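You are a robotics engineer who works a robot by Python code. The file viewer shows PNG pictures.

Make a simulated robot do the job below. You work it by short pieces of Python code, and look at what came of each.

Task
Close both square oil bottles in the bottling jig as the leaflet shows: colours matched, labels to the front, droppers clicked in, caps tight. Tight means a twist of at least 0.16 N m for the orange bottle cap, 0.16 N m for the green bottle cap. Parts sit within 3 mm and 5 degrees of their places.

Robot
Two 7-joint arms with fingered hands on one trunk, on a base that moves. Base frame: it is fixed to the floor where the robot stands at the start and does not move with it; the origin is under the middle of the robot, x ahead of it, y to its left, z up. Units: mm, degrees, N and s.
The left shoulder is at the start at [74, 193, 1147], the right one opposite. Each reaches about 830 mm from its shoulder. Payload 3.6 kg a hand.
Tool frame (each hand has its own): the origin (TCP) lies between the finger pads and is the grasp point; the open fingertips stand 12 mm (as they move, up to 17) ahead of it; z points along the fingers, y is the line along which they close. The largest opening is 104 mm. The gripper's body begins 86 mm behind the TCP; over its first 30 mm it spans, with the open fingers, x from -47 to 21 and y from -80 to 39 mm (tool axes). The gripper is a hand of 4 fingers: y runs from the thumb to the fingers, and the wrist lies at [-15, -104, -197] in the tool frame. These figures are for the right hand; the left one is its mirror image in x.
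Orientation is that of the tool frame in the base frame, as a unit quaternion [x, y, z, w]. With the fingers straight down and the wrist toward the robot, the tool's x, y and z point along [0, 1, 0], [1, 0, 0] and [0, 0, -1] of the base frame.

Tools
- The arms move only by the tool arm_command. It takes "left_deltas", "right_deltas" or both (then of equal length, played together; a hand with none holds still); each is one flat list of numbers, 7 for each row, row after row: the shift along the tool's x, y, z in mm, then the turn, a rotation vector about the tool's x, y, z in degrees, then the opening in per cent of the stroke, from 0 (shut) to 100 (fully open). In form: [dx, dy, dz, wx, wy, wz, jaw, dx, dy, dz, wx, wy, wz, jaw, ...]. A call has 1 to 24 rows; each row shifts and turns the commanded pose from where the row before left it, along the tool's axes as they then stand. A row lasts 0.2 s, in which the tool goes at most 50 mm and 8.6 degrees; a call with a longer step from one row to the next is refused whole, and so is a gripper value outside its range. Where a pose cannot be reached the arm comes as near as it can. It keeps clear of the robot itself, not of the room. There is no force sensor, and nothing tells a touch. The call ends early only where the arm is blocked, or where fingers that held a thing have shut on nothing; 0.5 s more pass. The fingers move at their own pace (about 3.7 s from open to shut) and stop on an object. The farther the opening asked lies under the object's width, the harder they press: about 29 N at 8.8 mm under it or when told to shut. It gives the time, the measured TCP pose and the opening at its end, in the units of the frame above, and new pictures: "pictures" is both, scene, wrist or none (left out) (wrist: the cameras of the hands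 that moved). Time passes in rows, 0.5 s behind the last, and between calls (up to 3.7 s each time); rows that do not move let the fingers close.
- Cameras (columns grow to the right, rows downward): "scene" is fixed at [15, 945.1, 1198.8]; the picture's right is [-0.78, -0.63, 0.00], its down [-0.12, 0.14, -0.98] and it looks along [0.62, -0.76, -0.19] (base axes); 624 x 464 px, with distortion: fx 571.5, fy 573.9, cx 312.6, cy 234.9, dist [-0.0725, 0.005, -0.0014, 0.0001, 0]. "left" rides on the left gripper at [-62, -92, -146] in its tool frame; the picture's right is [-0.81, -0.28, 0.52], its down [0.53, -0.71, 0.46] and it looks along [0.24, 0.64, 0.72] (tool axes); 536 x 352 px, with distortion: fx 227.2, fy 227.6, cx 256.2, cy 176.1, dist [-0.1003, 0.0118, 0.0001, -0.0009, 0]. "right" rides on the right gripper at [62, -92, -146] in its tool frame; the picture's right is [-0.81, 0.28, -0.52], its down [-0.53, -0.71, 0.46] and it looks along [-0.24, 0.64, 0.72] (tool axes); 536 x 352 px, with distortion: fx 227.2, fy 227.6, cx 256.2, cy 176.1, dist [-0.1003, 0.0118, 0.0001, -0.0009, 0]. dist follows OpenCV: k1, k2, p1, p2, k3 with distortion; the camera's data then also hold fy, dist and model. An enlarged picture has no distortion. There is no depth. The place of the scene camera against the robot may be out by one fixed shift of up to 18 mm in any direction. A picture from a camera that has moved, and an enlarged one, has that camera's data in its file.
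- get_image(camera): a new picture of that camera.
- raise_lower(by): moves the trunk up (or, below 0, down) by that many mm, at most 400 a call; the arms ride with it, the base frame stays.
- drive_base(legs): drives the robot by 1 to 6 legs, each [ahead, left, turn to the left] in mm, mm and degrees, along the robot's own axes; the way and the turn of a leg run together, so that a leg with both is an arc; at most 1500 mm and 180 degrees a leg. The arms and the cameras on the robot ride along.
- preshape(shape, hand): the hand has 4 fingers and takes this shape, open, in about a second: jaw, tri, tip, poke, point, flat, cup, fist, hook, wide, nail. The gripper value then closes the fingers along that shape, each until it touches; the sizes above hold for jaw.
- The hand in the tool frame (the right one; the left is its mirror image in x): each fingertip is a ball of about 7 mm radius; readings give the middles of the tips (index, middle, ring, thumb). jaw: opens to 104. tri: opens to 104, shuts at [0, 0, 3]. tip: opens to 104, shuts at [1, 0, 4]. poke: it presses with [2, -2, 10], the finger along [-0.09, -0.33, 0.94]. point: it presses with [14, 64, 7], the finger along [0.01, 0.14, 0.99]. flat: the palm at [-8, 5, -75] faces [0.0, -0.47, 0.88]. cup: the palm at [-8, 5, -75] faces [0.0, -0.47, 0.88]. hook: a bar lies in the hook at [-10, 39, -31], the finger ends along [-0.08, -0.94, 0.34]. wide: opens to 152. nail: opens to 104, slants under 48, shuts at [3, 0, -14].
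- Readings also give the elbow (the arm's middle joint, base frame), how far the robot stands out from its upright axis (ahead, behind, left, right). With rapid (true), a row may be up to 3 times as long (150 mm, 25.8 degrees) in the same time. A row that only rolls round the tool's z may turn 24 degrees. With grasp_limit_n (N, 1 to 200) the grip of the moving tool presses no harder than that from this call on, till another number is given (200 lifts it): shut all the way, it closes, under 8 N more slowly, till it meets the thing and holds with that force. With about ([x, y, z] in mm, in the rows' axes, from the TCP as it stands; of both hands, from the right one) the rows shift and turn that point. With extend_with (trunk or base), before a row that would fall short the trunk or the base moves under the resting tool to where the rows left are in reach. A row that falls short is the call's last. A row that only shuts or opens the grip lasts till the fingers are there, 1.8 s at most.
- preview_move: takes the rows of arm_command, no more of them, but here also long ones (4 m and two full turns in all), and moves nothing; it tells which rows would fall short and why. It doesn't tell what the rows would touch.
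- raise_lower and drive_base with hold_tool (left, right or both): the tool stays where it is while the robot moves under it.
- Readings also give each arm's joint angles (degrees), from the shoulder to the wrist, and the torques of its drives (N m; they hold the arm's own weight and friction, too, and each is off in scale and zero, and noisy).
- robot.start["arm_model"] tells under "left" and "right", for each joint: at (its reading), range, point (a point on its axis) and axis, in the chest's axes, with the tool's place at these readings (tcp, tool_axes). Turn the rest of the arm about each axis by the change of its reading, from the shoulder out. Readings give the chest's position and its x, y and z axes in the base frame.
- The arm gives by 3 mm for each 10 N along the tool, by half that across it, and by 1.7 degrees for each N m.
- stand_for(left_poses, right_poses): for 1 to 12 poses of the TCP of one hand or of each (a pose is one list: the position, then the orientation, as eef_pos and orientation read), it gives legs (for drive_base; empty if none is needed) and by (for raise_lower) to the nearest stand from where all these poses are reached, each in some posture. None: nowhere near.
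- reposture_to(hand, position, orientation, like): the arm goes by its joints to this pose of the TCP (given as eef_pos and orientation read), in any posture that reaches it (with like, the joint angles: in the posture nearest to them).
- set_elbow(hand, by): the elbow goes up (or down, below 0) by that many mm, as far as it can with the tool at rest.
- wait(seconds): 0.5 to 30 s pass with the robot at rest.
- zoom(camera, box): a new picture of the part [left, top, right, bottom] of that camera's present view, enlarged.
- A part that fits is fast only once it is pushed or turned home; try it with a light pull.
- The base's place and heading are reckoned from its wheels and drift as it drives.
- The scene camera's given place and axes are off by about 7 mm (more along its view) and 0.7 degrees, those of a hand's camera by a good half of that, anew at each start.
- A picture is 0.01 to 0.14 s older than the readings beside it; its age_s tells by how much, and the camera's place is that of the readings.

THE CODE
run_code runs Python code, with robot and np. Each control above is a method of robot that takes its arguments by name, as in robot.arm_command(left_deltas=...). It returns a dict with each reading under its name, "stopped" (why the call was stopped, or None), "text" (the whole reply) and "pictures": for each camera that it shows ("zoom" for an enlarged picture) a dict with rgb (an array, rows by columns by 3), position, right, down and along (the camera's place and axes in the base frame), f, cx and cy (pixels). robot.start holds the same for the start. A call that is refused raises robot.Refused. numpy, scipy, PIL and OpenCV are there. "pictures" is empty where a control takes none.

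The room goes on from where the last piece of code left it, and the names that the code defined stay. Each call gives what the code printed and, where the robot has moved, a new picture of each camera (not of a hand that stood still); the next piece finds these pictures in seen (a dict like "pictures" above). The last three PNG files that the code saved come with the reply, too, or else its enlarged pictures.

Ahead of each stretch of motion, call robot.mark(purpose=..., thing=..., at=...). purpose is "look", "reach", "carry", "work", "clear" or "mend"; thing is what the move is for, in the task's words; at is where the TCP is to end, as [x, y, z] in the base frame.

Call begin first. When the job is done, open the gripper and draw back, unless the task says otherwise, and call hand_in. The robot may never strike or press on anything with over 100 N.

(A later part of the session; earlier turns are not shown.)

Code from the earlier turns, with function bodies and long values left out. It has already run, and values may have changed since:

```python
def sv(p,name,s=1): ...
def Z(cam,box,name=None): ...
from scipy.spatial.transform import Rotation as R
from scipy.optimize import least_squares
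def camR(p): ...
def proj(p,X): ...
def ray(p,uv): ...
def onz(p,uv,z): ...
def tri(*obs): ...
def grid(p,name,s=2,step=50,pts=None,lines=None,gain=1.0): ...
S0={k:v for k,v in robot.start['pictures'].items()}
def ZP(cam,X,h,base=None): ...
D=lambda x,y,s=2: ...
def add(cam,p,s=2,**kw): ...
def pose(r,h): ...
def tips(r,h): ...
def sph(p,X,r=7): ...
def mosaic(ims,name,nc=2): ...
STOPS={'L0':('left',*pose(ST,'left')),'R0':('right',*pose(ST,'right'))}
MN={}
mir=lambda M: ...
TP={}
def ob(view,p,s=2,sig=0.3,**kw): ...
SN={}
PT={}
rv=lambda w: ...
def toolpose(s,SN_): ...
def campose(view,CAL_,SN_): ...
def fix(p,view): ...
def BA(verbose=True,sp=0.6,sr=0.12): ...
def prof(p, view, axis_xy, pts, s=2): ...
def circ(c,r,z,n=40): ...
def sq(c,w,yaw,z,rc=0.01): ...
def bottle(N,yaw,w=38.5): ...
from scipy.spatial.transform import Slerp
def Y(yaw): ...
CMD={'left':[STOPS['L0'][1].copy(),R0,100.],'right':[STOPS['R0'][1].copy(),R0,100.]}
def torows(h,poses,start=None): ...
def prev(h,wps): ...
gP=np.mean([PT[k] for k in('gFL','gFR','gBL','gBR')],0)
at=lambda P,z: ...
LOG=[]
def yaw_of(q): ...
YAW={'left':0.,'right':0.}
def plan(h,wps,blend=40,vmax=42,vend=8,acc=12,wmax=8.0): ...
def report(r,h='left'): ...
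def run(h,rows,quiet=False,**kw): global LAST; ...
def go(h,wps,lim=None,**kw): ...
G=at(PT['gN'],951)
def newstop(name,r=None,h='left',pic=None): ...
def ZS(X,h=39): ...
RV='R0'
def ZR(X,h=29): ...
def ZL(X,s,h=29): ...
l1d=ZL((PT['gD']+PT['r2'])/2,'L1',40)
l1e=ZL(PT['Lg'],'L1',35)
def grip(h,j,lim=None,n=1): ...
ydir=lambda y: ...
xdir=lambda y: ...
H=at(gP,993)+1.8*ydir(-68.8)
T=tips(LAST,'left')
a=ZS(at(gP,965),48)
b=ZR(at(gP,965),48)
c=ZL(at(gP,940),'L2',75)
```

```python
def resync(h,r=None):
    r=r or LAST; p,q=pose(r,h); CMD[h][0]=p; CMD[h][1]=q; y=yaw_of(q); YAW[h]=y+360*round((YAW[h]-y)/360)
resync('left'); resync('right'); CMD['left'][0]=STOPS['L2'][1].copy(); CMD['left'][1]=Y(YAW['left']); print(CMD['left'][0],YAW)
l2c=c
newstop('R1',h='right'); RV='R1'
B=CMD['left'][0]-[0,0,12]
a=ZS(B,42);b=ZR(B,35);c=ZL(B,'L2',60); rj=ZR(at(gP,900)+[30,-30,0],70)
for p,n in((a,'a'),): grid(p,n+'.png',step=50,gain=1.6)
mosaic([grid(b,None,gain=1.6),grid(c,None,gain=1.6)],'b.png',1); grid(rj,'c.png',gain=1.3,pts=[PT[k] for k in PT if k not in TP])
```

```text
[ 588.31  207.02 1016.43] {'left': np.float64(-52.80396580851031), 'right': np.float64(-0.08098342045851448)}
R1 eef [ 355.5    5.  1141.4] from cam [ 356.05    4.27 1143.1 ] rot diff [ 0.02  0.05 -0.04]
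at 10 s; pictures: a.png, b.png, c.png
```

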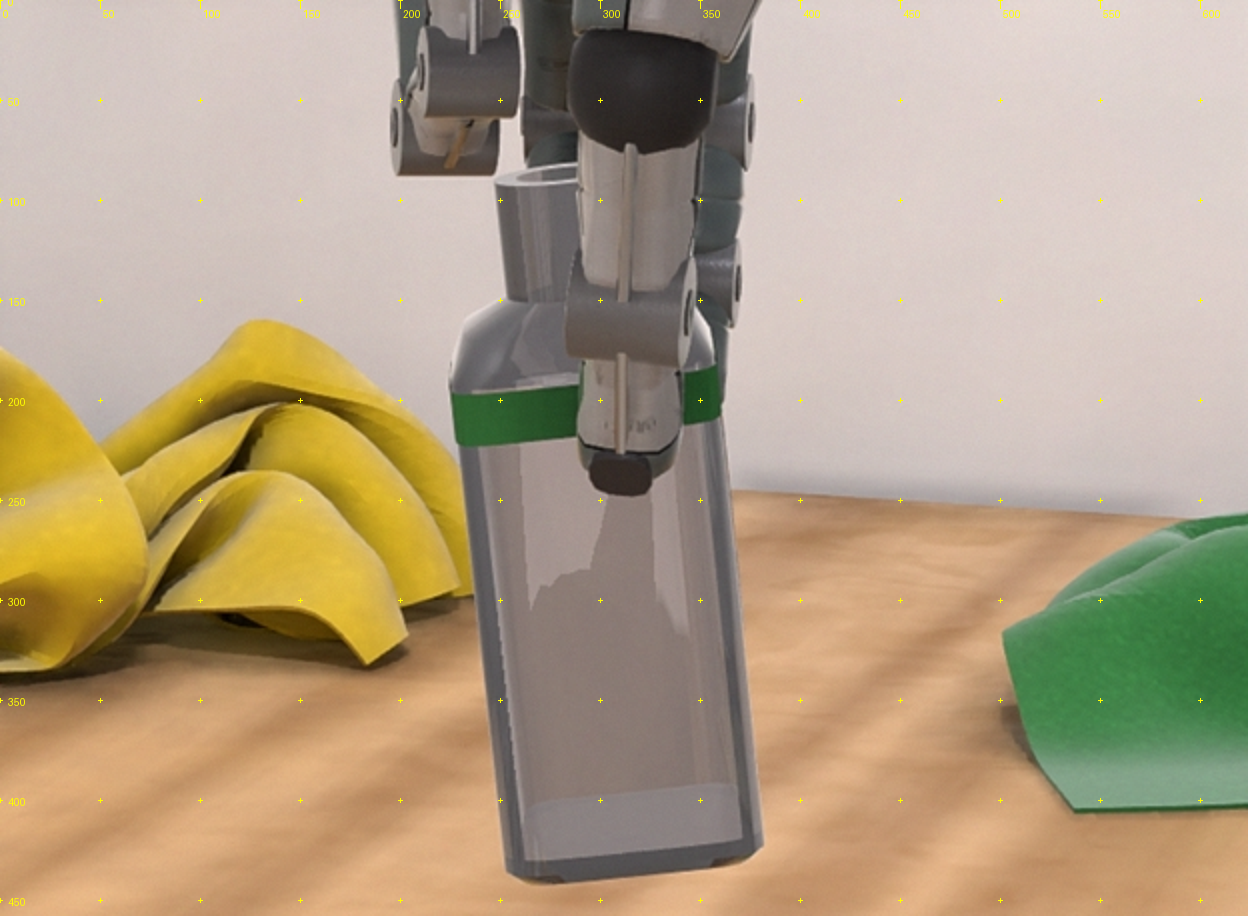

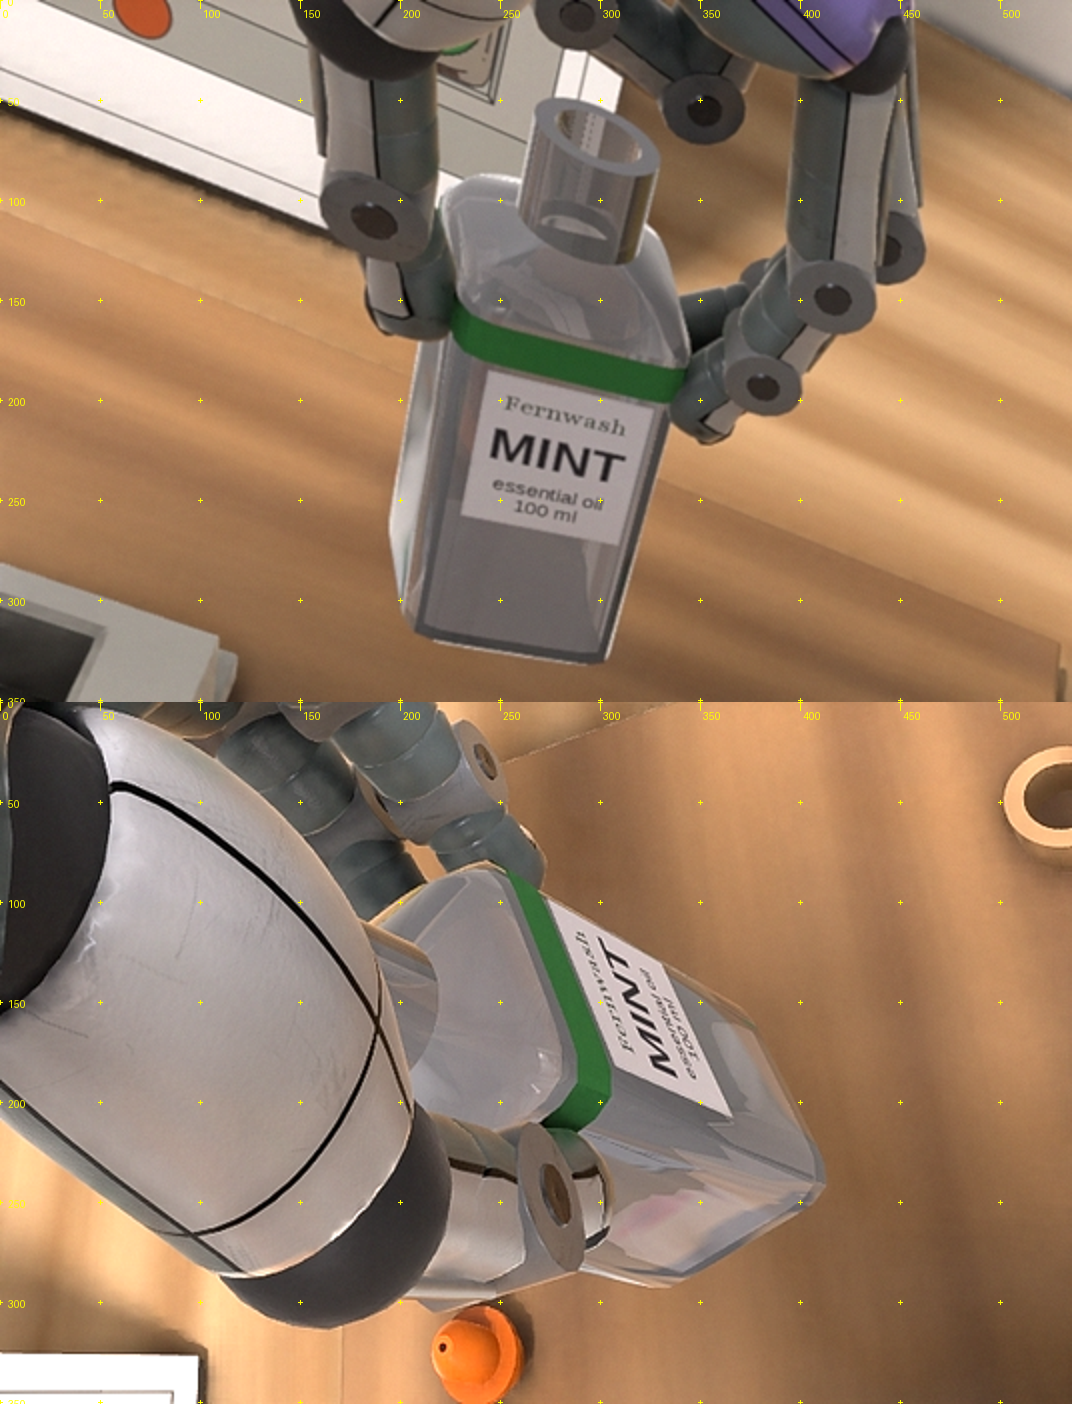

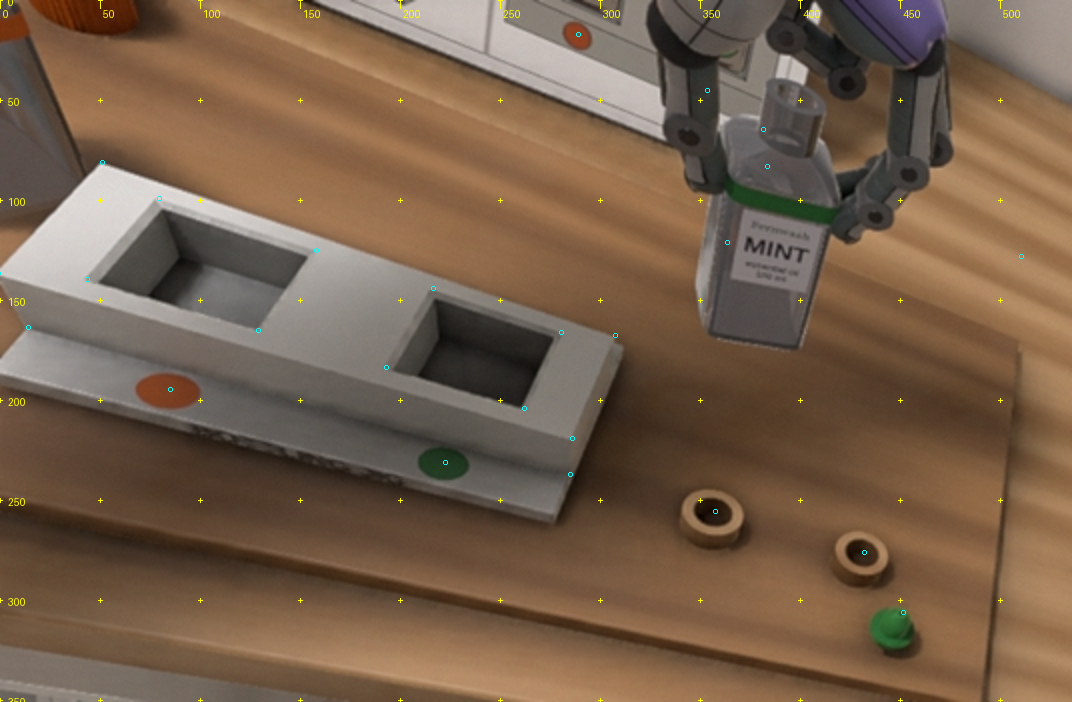

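```python
ob('R1',rj,sig=.5,od=(167,390.5),gd=(443,463),r1=(712,512),r2=(861,553),gD=(901,613),Lo=(577,35.5),BL=(100,163))
ob('L2',l2c,r1=(517,117),gd=(714,543),oD=(27,292),BR=(321,355),FR=(583,331),gBR=(367,435),gFR=(578,424),gBL=(418,690)); ob('L2',c,oD=(442,645))
BA(False)
for k in ('oN','gD','oD','oC','gC'): print(k,PT[k])
oP=np.mean([PT[k] for k in('oFL','oFR','oBL','oBR')],0); gP=np.mean([PT[k] for k in('gFL','gFR','gBL','gBR')],0); print(oP,gP)
BM=dict(TL=[-20.1,14.35,67.4],TR=[-20.1,-14.35,67.4],BL=[-20.1,14.35,34.7],BR=[-20.1,-14.35,34.7],N=[0,0,105.9])
def fitbottle(obs,x0):
    def res(x):
        M=rv([x[3],x[4],0])@rv([0,0,x[5]]); r=[]
        for p,d in obs:
            for k,uv in d.items():
                X=x[:3]+M@BM[k]; o,dd=ray(p,D(*uv)); r+=list(np.cross(X-o,dd))
        return np.array(r)
    s=least_squares(res,x0); print('bottle base',s.x[:3],'tilt',s.x[3:5],'yaw',s.x[5],'res',np.linalg.norm(s.fun.reshape(-1,3),axis=1)); return s.x
def bwire(x,w=39.4):
    M=rv([x[3],x[4],0])@rv([0,0,x[5]]); L=[circ([0,0],10.4,105.9),sq([0,0],w+.6,0,77,5),sq([0,0],w+.6,0,69.3,5),sq([0,0],w,0,2,5)]
    return [x[:3]+l@M.T for l in L]
a=fix(a,'scene');b=fix(b,'R1');c=fix(c,'L2')
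xb=fitbottle([(b,dict(TL=(487,370),TR=(654,404),BL=(461,514),BR=(618,546),N=(597,138))),(c,dict(TL=(611,362),BL=(733,415),TR=(547,195),BR=(662,263))),(a,dict(N=(565,175)))],[588,207,948,0,0,37])
P,M=toolpose('L2',SN); Mb=rv([xb[3],xb[4],0])@rv([0,0,xb[5]]); print('in tool: base',M.T@(xb[:3]-P),'axis',M.T@Mb[:,2])
grid(a,'a.png',step=0,gain=1.6,lines=bwire(xb)); mosaic([grid(b,None,step=0,gain=1.6,lines=bwire(xb)),grid(c,None,step=0,gain=1.6,lines=bwire(xb))],'b.png',1)
for P_,y in (([430,-80,1020],45),([420,-110,1030],45),([400,-130,1030],45),([400,-100,1030],35),([380,-100,1020],40),([440,-140,1020],50)):
    print(P_,y,prev('right',[(P_,y)])['text'].split('\n')[0])
    STOPS['tmp']=('right',np.array(P_,float),Y(y)); q=fix(S0['right'],'tmp'); del STOPS['tmp']
    print(q['position'],proj(q,[at(oP,1040),at(gP,1040),oP,PT['oD'],PT['gD'],PT['oC'],PT['gC'],PT['oN']]).round().tolist())
```

```text
rms mm 0.3236901214539737 worst [('R0t', 'R0', np.float64(1.63)), ('L0t', 'L0', np.float64(1.48)), ('L0r', 'L0', np.float64(0.89)), ('gFR', 'L2', np.float64(0.85)), ('R0m', 'scene', np.float64(0.75)), ('oFR', 'scene', np.float64(0.62))]
scene [ 6.11 10.47 -1.13  0.19 -0.05 -0.01] +- [1.62 1.6  0.95 0.06 0.07 0.1 ]
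left [ 0.99  2.75 -0.39  0.46 -0.35 -0.22] +- [0.57 0.57 0.55 0.12 0.13 0.11]
right [ 0.32  4.81 -4.66 -0.36 -0.25 -0.02] +- [0.72 0.64 0.69 0.12 0.12 0.12]
R0 [-0.05  0.26 -0.17 -0.    0.04  0.01]
L1 [-0.12 -0.02  0.33  0.03 -0.    0.06]
L2 [-0.18  0.36 -0.53 -0.04 -0.01 -0.03]
R1 [ 0.08 -0.47  0.32 -0.02 -0.06 -0.  ]
oN [492.03 436.82 988.75]
gD [517.14  81.73 908.68]
oD [651.79 255.68 908.69]
oC [579.6  489.69 916.42]
gC [397.84 424.92 916.22]
[484.68 348.11 918.71] [513.56 273.47 918.69]
bottle base [586.4  207.86 943.89] tilt [-3.16  5.47] yaw 38.18909055469677 res [0.1  1.1  0.22 0.49 0.17 0.53 0.28 0.16 0.54 0.6 ]
in tool: base [-1.33 -1.45 72.01] axis [ 0.11  0.01 -0.99]
[430, -80, 1020] 45 every row is in reach
[ 324.28  -97.58 1170.66] [[184.0, -45.0], [214.0, -15.0], [164.0, 22.0], [247.0, 72.0], [220.0, 137.0], [190.0, -2.0], [110.0, -12.0], [168.0, -37.0]]
[420, -110, 1030] 45 every row is in reach
[ 314.28 -127.58 1180.66] [[183.0, -45.0], [211.0, -16.0], [164.0, 18.0], [243.0, 67.0], [217.0, 126.0], [189.0, -4.0], [113.0, -13.0], [168.0, -37.0]]
[400, -130, 1030] 45 every row is in reach
[ 294.28 -147.58 1180.66] [[191.0, -45.0], [218.0, -18.0], [172.0, 15.0], [247.0, 62.0], [223.0, 117.0], [194.0, -6.0], [123.0, -15.0], [175.0, -38.0]]
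[400, -100, 1030] 35 every row is in reach
[ 292.83  -98.96 1180.66] [[148.0, -59.0], [184.0, -29.0], [134.0, 11.0], [223.0, 54.0], [209.0, 122.0], [155.0, -18.0], [72.0, -19.0], [129.0, -51.0]]
[380, -100, 1020] 40 every row is in reach
[ 273.15 -108.3  1170.66] [[186.0, -50.0], [217.0, -21.0], [166.0, 15.0], [246.0, 60.0], [231.0, 122.0], [186.0, -10.0], [111.0, -16.0], [166.0, -43.0]]
[440, -140, 1020] 50 every row is in reach
[ 336.22 -166.73 1170.66] [[194.0, -51.0], [218.0, -25.0], [174.0, 10.0], [249.0, 61.0], [215.0, 112.0], [201.0, -6.0], [128.0, -22.0], [181.0, -41.0]]
at 10 s; pictures: scene, a.png, b.png
```

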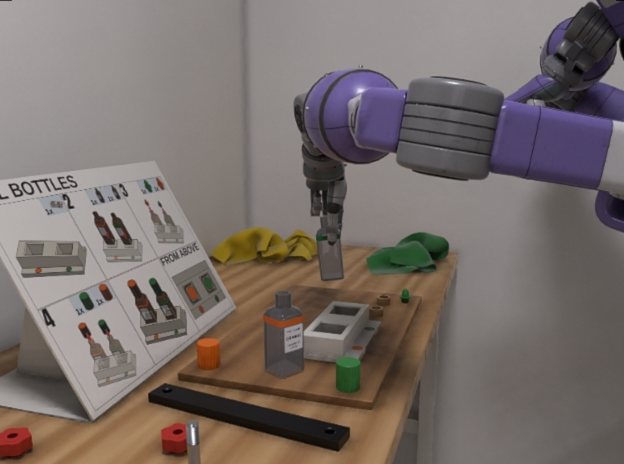

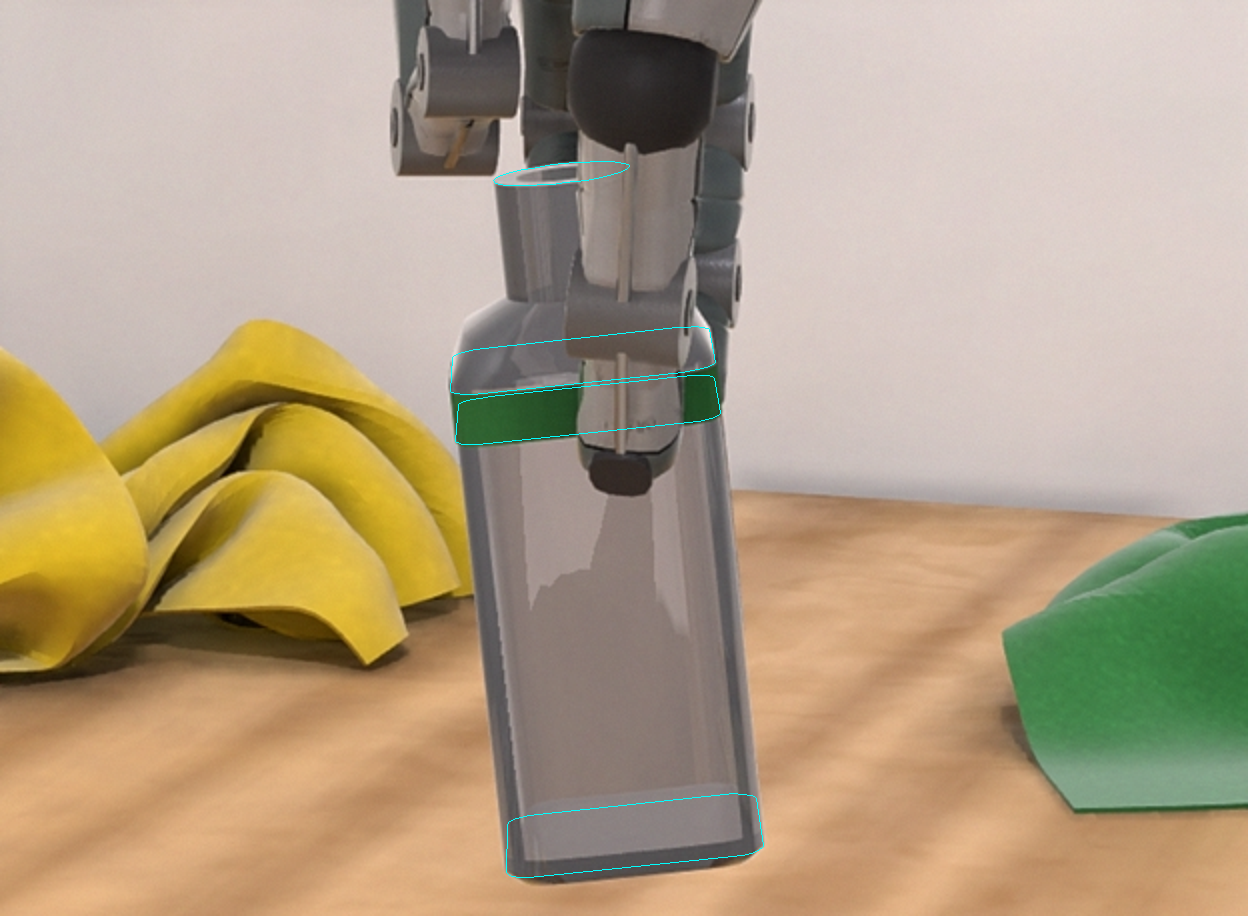

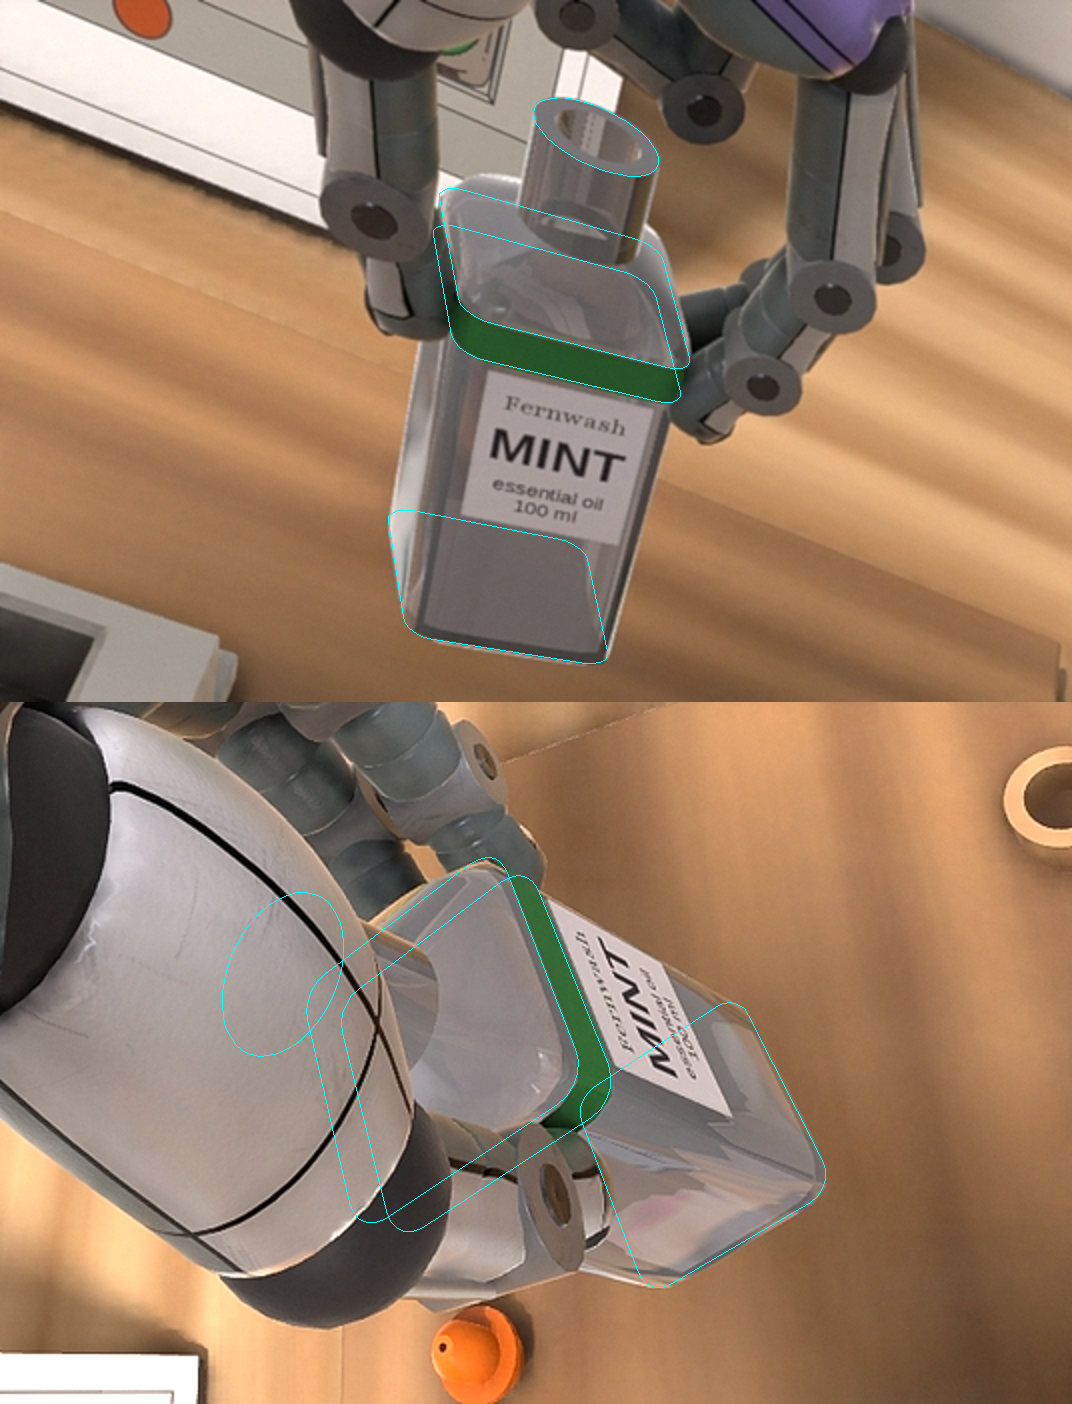

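```python
def YP(y,pitch): return Y(y)*R.from_euler('x',-pitch,degrees=True)
for P_,y,pt in (([490,-70,1090],35,20),([490,-70,1090],40,25),([490,-70,1080],42,30)):
    print(P_,y,prev('right',[(P_,YP(y,pt))])['text'].split('\n')[0])
    STOPS['tmp']=('right',np.array(P_,float),YP(y,pt)); q=fix(S0['right'],'tmp'); del STOPS['tmp']
    print(q['position'],proj(q,[at(oP,1040),at(gP,1040),oP,PT['oD'],PT['gD'],PT['oC'],PT['gC'],PT['oN']]).round().tolist())
def inhand(xb,P,M):
    Mb=rv([xb[3],xb[4],0])@rv([0,0,xb[5]]); return M.T@(xb[:3]-P),M.T@Mb
def toolfor(ih,base,yaw):
    M=rv([0,0,yaw])@ih[1].T; return np.array(base)-M@ih[0],R.from_matrix(M)
IH=inhand(xb,*toolpose('L2',SN))
JY=np.degrees(np.arctan2(*((PT['FR']+PT['BR']-PT['FL']-PT['BL'])[:2]*[1,-1]))); print('jig yaw',JY)
Pt,Qt=toolfor(IH,at(gP,928),JY); print(Pt,yaw_of(Qt))
def ease(n): 
    v=np.sin(np.pi*(np.arange(n)+.7)/(n+.4)); return np.cumsum(v)/v.sum()
def bez(h,P1,Q1,n,j,via=None):
    p0,q0,_=CMD[h]; sl=Slerp([0,1],R.concatenate([q0,Q1])); P1=np.array(P1,float); via=(p0+P1)/2 if via is None else np.array(via,float)
    return [((1-t)**2*p0+2*t*(1-t)*via+t*t*P1,sl(min(t,1)),j) for t in ease(n)]
pl=bez('left',Pt,Qt,10,0,via=at(Pt,1020)); pr=bez('right',[490,-70,1090],YP(40,25),10,100)
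print(robot.preview_move(left_deltas=torows('left',pl),right_deltas=torows('right',pr))['text'])
print(np.array(torows('right',pr)).reshape(-1,7))
```

```text
[490, -70, 1090] 35 every row is in reach
[ 344.93  -95.5  1201.75] [[70.0, 30.0], [103.0, 58.0], [55.0, 94.0], [154.0, 134.0], [129.0, 208.0], [86.0, 66.0], [-12.0, 63.0], [56.0, 36.0]]
[490, -70, 1090] 40 every row is in reach
[ 340.63 -113.98 1189.69] [[88.0, 50.0], [117.0, 76.0], [68.0, 108.0], [160.0, 151.0], [131.0, 218.0], [99.0, 86.0], [9.0, 77.0], [74.0, 56.0]]
[490, -70, 1080] 42 every row is in reach
[ 336.21 -124.62 1166.88] [[92.0, 60.0], [120.0, 84.0], [69.0, 117.0], [159.0, 161.0], [129.0, 225.0], [100.0, 99.0], [12.0, 86.0], [77.0, 68.0]]
jig yaw 21.086440277558673
[507.35 270.74 999.71] -69.98555166883237
every row is in reach
left fingertips at the last pose, as now bent (base frame): [[508.0, 247.0, 995.0], [524.0, 252.0, 998.0], [521.0, 283.0, 1067.0], [498.0, 296.0, 996.0]]
right fingertips at the last pose, as now bent (base frame): [[527.0, -30.0, 1113.0], [539.0, -43.0, 1112.0], [549.0, -57.0, 1116.0], [450.0, -104.0, 1064.0]]
[[ -2.37   4.26   1.63  -0.76   0.28  -1.25 100.  ]
 [ -5.77   9.79   3.91  -1.77   0.65  -2.92 100.  ]
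 [ -9.35  13.87   6.13  -2.63   0.96  -4.33 100.  ]
 [-12.92  15.85   8.13  -3.25   1.18  -5.34 100.  ]
 [-15.94  15.49   9.56  -3.57   1.3   -5.88 100.  ]
 [-17.63  13.16  10.07  -3.57   1.3   -5.88 100.  ]
 [-17.36   9.67   9.45  -3.25   1.18  -5.34 100.  ]
 [-14.86   6.04   7.75  -2.63   0.96  -4.33 100.  ]
 [-10.39   3.07   5.22  -1.77   0.65  -2.92 100.  ]
 [ -4.52   1.01   2.22  -0.76   0.28  -1.25 100.  ]]
at 10 s; pictures: scene
```

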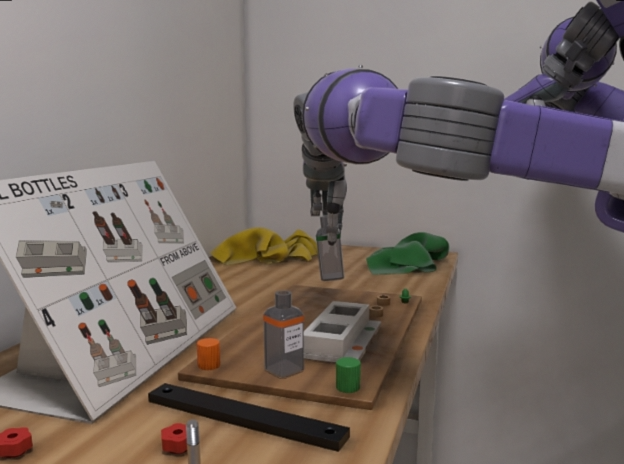

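```python
def runp(quiet=False,lim=None,**hp):
    global LAST
    n=len(next(iter(hp.values())))
    for i in range(0,n,24):
        kw={h+'_deltas':torows(h,ps[i:i+24]) for h,ps in hp.items()}
        if lim: kw['grasp_limit_n']=lim
        r=robot.arm_command(**kw); LAST=r
        for h,ps in hp.items():
            for P,Q,j in ps[i:i+24]:
                y=yaw_of(Q); YAW[h]=y+360*round((YAW[h]-y)/360)
            CMD[h]=[np.array(P,float),Q,j]; LOG.append((h,list(CMD[h]),r))
        if r['stopped']: print(r['text']); break
    if not quiet or r['stopped']:
        for h in hp: report(r,h)
    if r['stopped'] and 'measured one' in r['stopped']:
        for h in hp: resync(h)
    return r
def run(h,rows,quiet=False,grasp_limit_n=None):
    return runp(quiet=quiet,lim=grasp_limit_n,**{h:[(p,Y(y),j) for p,y,j in rows]})
robot.mark(purpose='carry',thing='green bottle',at=at(Pt,965).tolist())
r=runp(left=pl,right=pr)
newstop('L3'); newstop('R2',h='right'); RV='R2'
B=at(gP,975)
a=ZS(B,50);b=ZR(B,42);c=ZL(at(gP,950),'L3',70); rj=ZR(at(gP,905)+[-15,37,0],40)
grid(a,'a.png',gain=1.6,lines=bwire(np.r_[at(gP,928),0,0,JY]))
mosaic([grid(b,None,gain=1.6),grid(c,None,gain=1.6)],'b.png',1)
rk=ZR(PT['r2'],45); mosaic([grid(rj,None,gain=1.3),grid(rk,None,gain=1.3)],'c.png',1)
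```

```text
t 12.0 stopped None | cmd [507.35 270.74 999.71] -70.0 | meas-cmd [-0.55  0.36 -1.71] rot [-0.12 -0.07  0.37] | w 33.1
 tips [[-8.4, 22.1, 4.9], [8.6, 23.8, 3.1], [24.9, -4.7, -64.7], [0.3, -25.7, 2.9]]
 q [-47.2, 107.9, 82.7, 100.5, 117.1, -62.5, -48.1] tau [8.73, 2.83, 6.25, -0.93, 0.39, 0.57, 0.15] elbow [193.0, 481.8, 1169.9] chest [57.3, 0.5, 1156.4]
t 12.0 stopped None | cmd [ 490.  -70. 1090.] 40.0 | meas-cmd [-0.9 -0.2  1.2] rot [ 0.05 -0.1   0.07] | w 103.8
 tips [[5.9, 58.5, 1.9], [-11.1, 58.9, 3.3], [-28.4, 59.8, 0.0], [0.1, -59.1, 2.2]]
 q [115.6, 60.6, -67.6, 131.8, -114.8, 53.3, -140.0] tau [10.01, 0.82, 6.62, 0.16, -0.39, -0.75, -0.05] elbow [252.7, -452.9, 1143.1] chest [57.3, 0.5, 1156.4]
L3 eef [506.8 271.1 998. ] from cam [506.44 270.29 998.57] rot diff [ 0.02 -0.08 -0.06]
R2 eef [ 489.1  -70.2 1091.2] from cam [ 488.98  -71.29 1092.93] rot diff [ 0.02 -0.05  0.02]
at 12 s; pictures: scene, right, left, a.png, b.png, c.png
```

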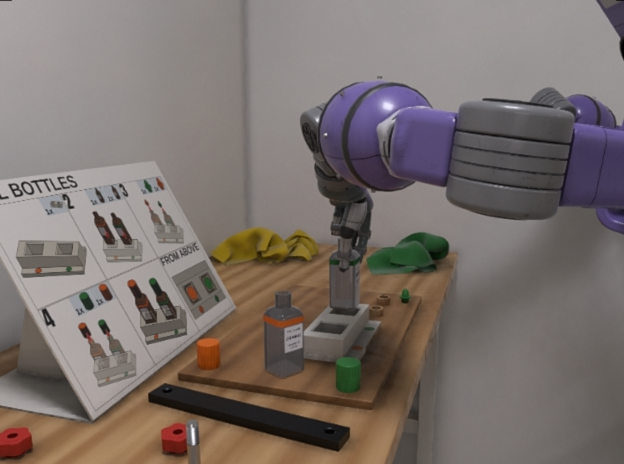

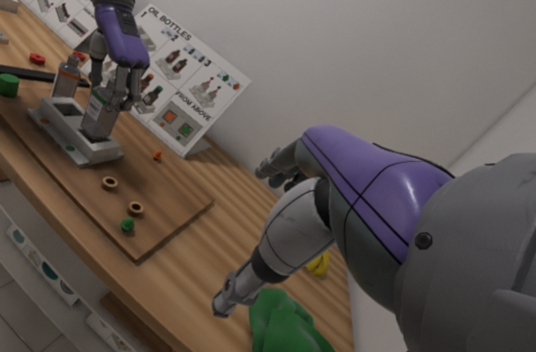

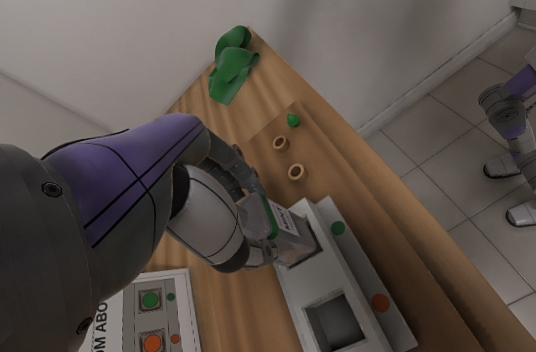

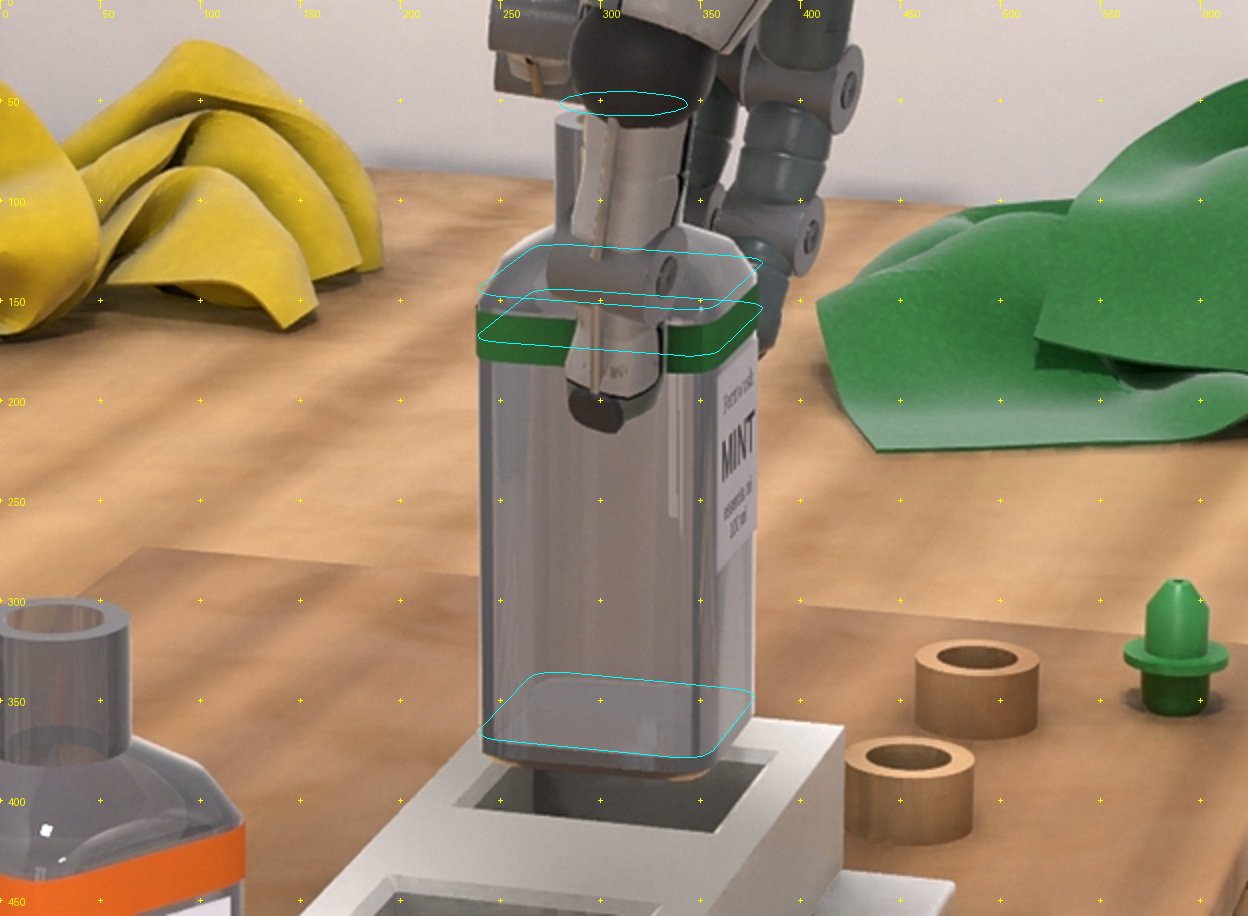

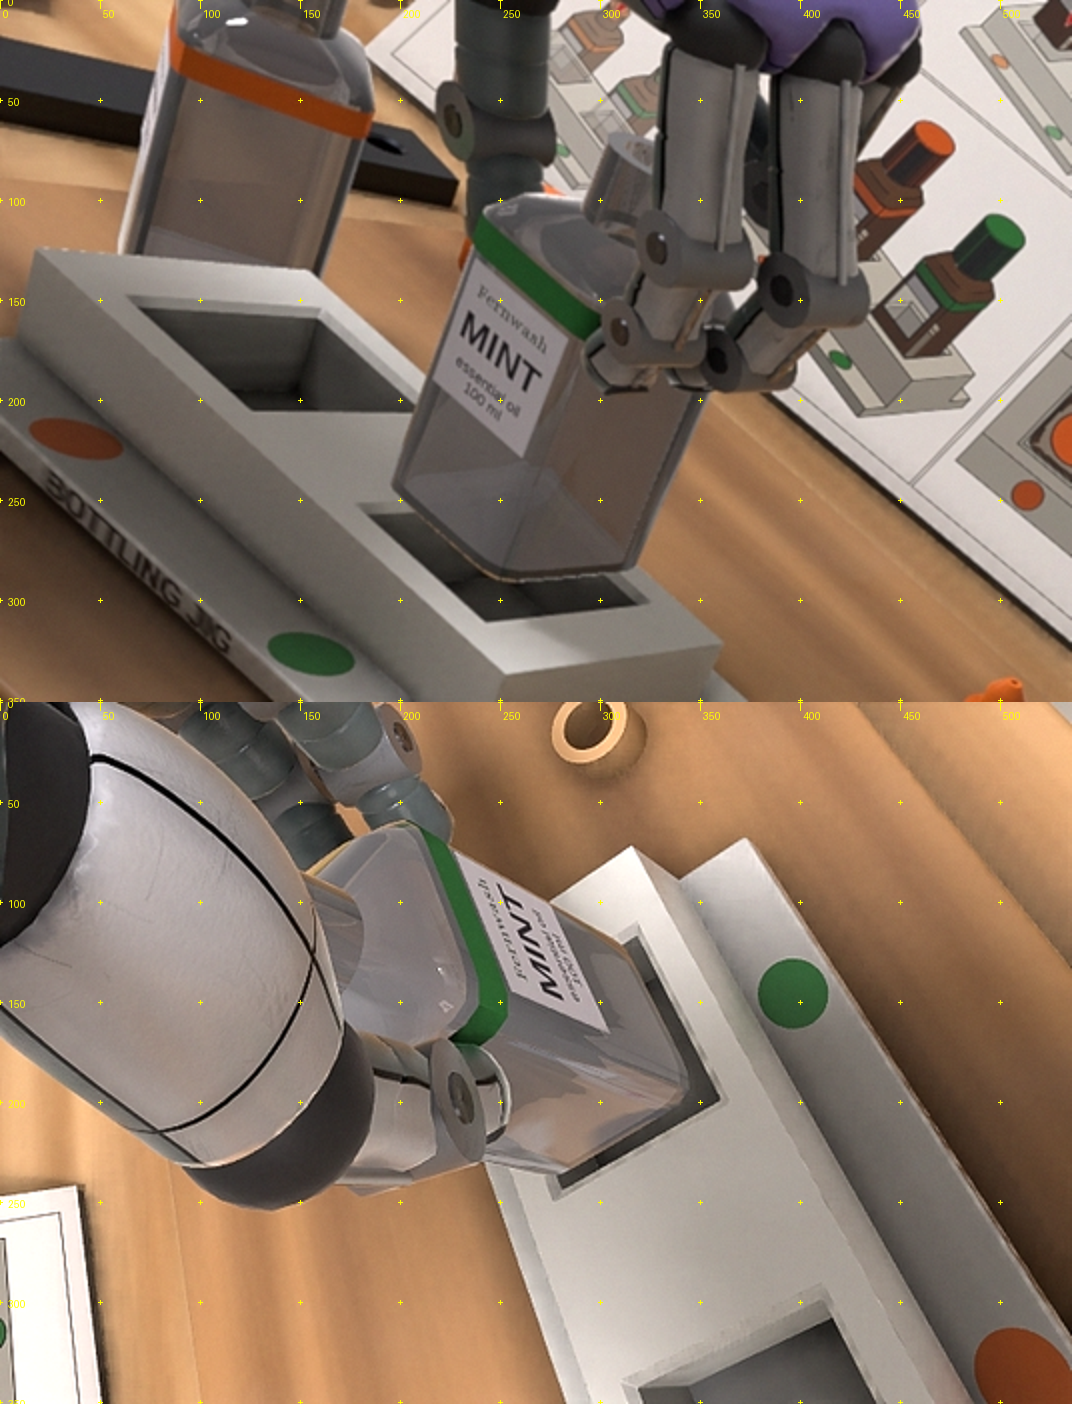

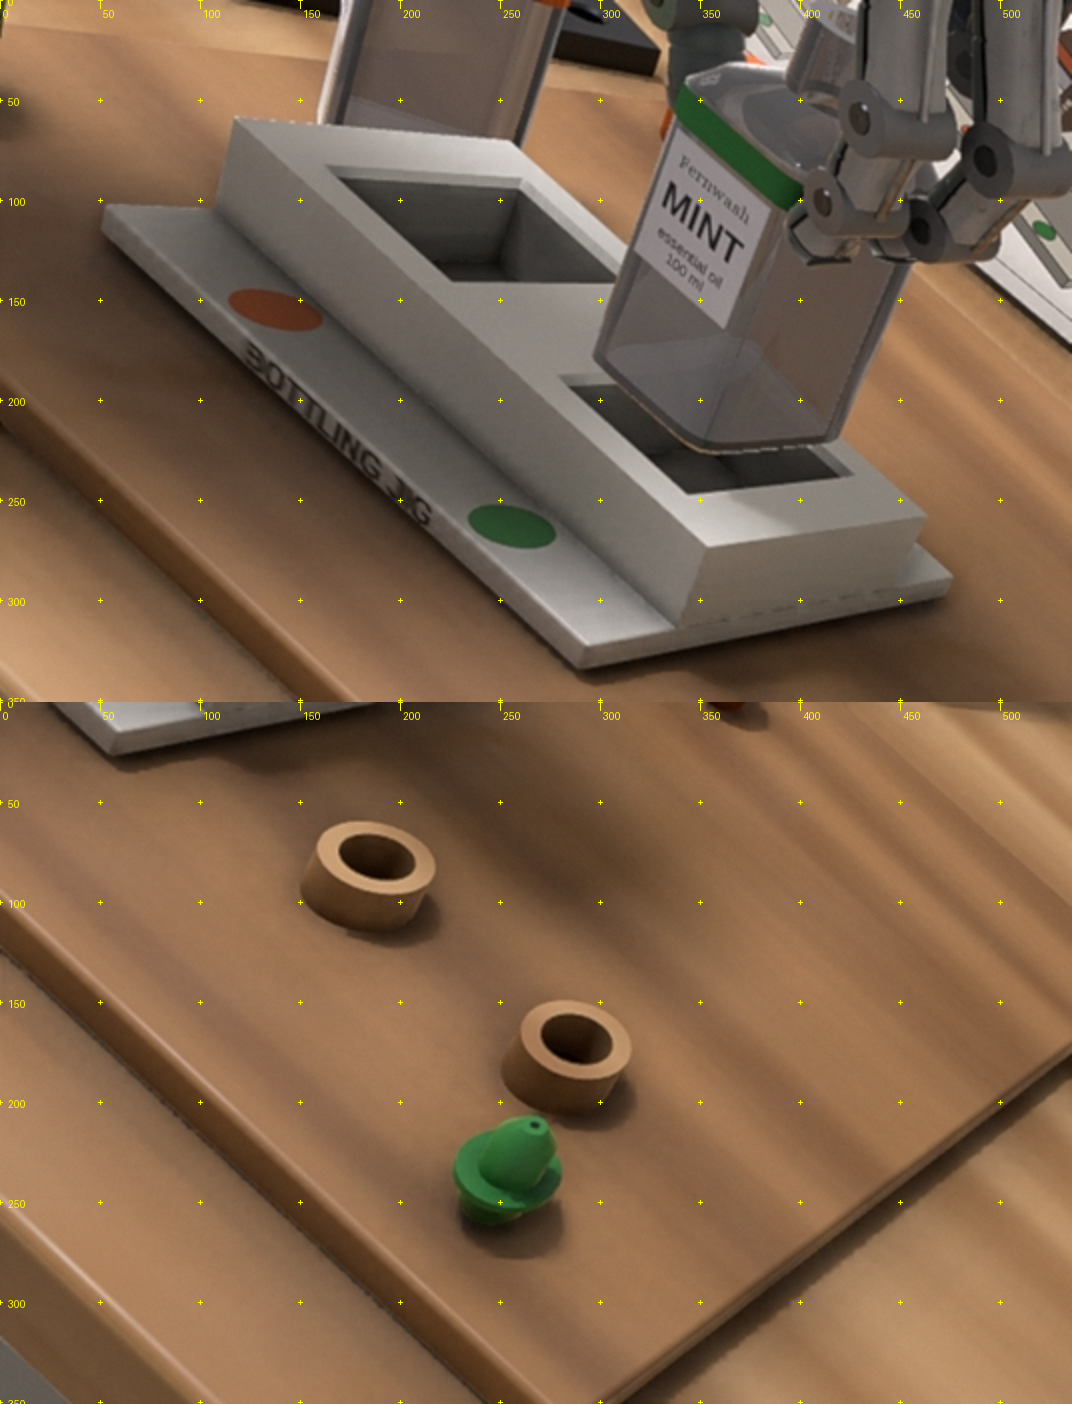

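```python
ob('R2',rj,FL=(236,117),BL=(511,141),FR=(707,547),BR=(926,514),od=(275,310),gd=(512,526),gFR=(687,494),gBR=(853,475),oFL=(326,165),gFL=(558,375))
ob('R2',rk,r1=(376.5,857-702),r2=(576,1039-702),gD=(535,1125-702)); ob('R2',b,oD=(1014,682),Lo=(1027.5,495))
ob('L3',c,FR=(632,846-702),gd=(793,993-702),gFR=(638,924-702),gFL=(728,1102-702),gBL=(555,1200-702),oFR=(824,1283-702),oBR=(622,1382-702))
BA(False)
oP=np.mean([PT[k] for k in('oFL','oFR','oBL','oBR')],0); gP=np.mean([PT[k] for k in('gFL','gFR','gBL','gBR')],0); print(oP,gP)
a=fix(a,'scene');b=fix(b,'R2');c=fix(c,'L3')
xb=fitbottle([(b,dict(TL=(476,258),TR=(573,339),BL=(432,374),BR=(523,457))),(c,dict(TL=(508,989-702),BL=(609,1034-702),TR=(453,848-702),BR=(549,902-702))),(a,dict(N=(620,122),TL=(718,371),BL=(716,572),TR=(757,335),BR=(755,528)))],np.r_[at(gP,926),0,0,JY])
print('offset',xb[:3]-gP)
grid(a,'a.png',step=0,gain=1.6,lines=bwire(xb)); mosaic([grid(b,None,step=0,gain=1.6,lines=bwire(xb)),grid(c,None,step=0,gain=1.6,lines=bwire(xb))],'b.png',1)
```

```text
rms mm 0.31480933764643404 worst [('L0t', 'L0', np.float64(1.61)), ('R0t', 'R0', np.float64(1.57)), ('L0r', 'L0', np.float64(0.84)), ('gFR', 'L2', np.float64(0.78)), ('R0m', 'scene', np.float64(0.73)), ('oFR', 'L0', np.float64(0.62))]
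scene [ 6.18  9.9  -1.18  0.18 -0.04 -0.01] +- [1.52 1.51 0.92 0.06 0.07 0.09]
left [ 0.85  2.61 -0.52  0.47 -0.36 -0.25] +- [0.55 0.56 0.53 0.12 0.12 0.11]
right [ 0.04  5.03 -4.51 -0.32 -0.23 -0.06] +- [0.63 0.56 0.63 0.1  0.1  0.11]
L2 [-0.23  0.1  -0.56 -0.06 -0.   -0.03]
R1 [ 0.1  -0.58  0.38 -0.02 -0.08 -0.01]
L3 [ 0.16  0.93  0.08  0.01 -0.01  0.02]
R2 [-0.12  0.09 -0.16 -0.03  0.04  0.03]
[484.46 347.76 918.85] [513.3  273.2  918.82]
bottle base [512.35 274.72 925.97] tilt [0.4  0.83] yaw 21.92278300381586 res [0.37 0.61 0.66 0.14 0.44 0.34 0.35 0.72 0.93 0.36 0.34 0.09 0.31]
offset [-0.95  1.51  7.15]
at 12 s; pictures: a.png, b.png
```

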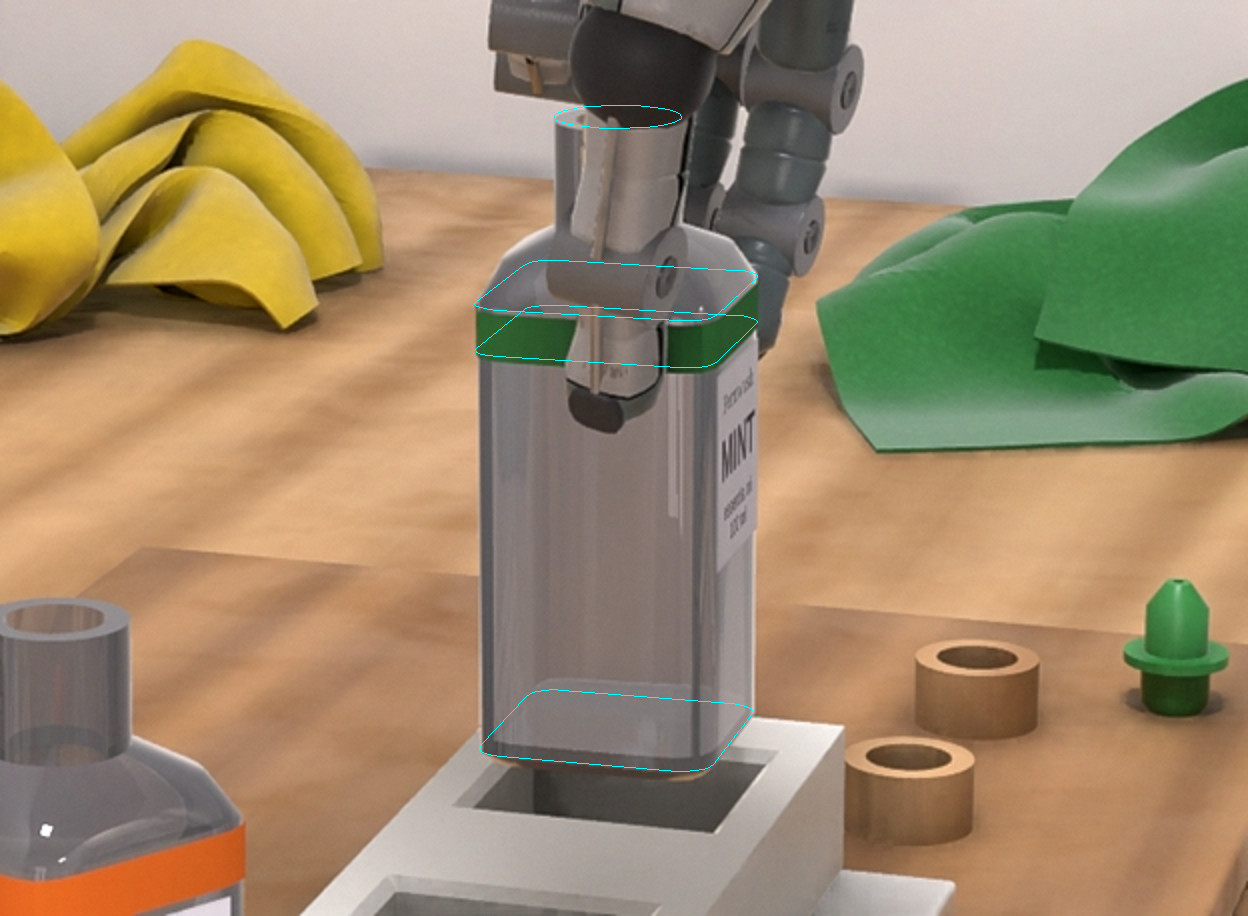

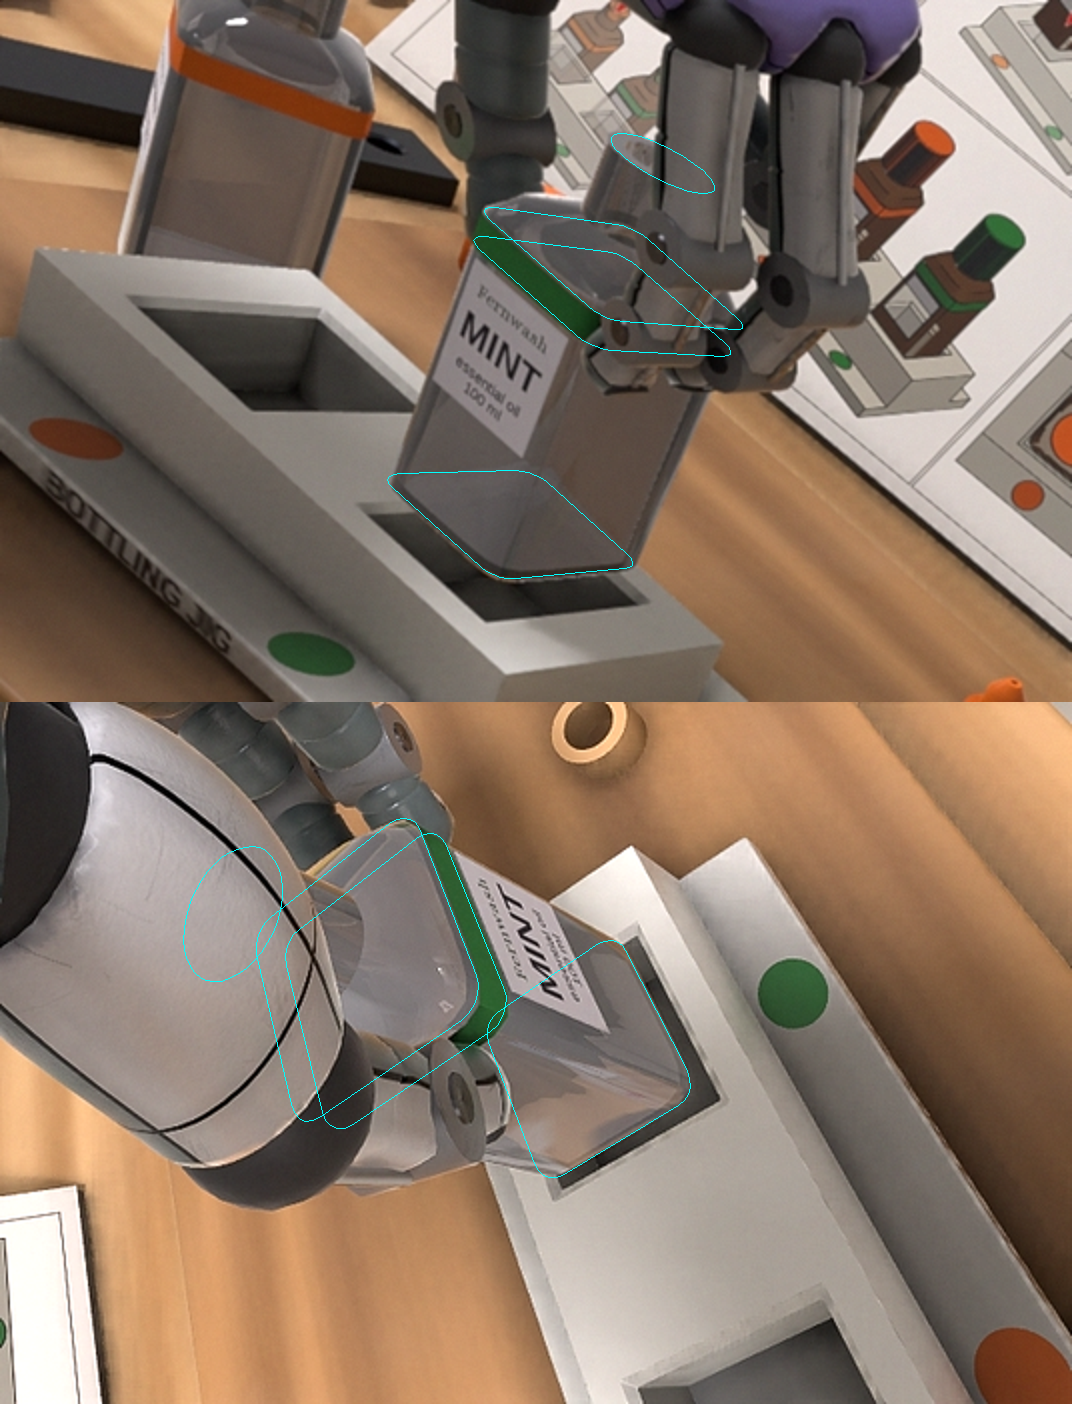

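```python
def steps(h,dzs,dxy=(0,0),rot=(0,0,0),j=0):
    p,q,_=CMD[h]; Q=R.from_rotvec(np.radians(rot))*q
    return [(p+np.r_[dxy,z],Q,j) for z in np.cumsum(dzs)]
r=runp(left=steps('left',[-1.5,-3,-3,-3,-4,-6,-6,-4,-2.3],(0.7,-1.2),(0,-0.3,-0.6)))
B=at(gP,950)
a=ZS(B,50);b=ZR(B,42)
W=bwire(np.r_[at(gP,893.1),0,0,JY])
JW=[np.array([PT[k] for k in('FL','FR','BR','BL','FL')])]
grid(a,'a.png',step=0,gain=1.6,lines=W+JW);grid(b,'b.png',step=0,gain=1.6,lines=W+JW)
```

```text
t 14.0 stopped None | cmd [508.05 269.54 966.91] -70.6 | meas-cmd [-0.55  2.66 -1.61] rot [ 0.26 -0.28  0.04] | w 32.1
 tips [[-8.4, 22.1, 4.9], [8.9, 24.1, 3.8], [26.1, -3.5, -64.2], [0.3, -25.7, 2.9]]
 q [-50.0, 107.9, 80.4, 100.7, 116.6, -58.3, -51.4] tau [9.0, 1.65, 5.55, -0.14, 0.34, 0.6, 0.1] elbow [196.9, 479.8, 1163.8] chest [57.2, 0.5, 1156.4]
at 14 s; pictures: scene, left, a.png, b.png
```

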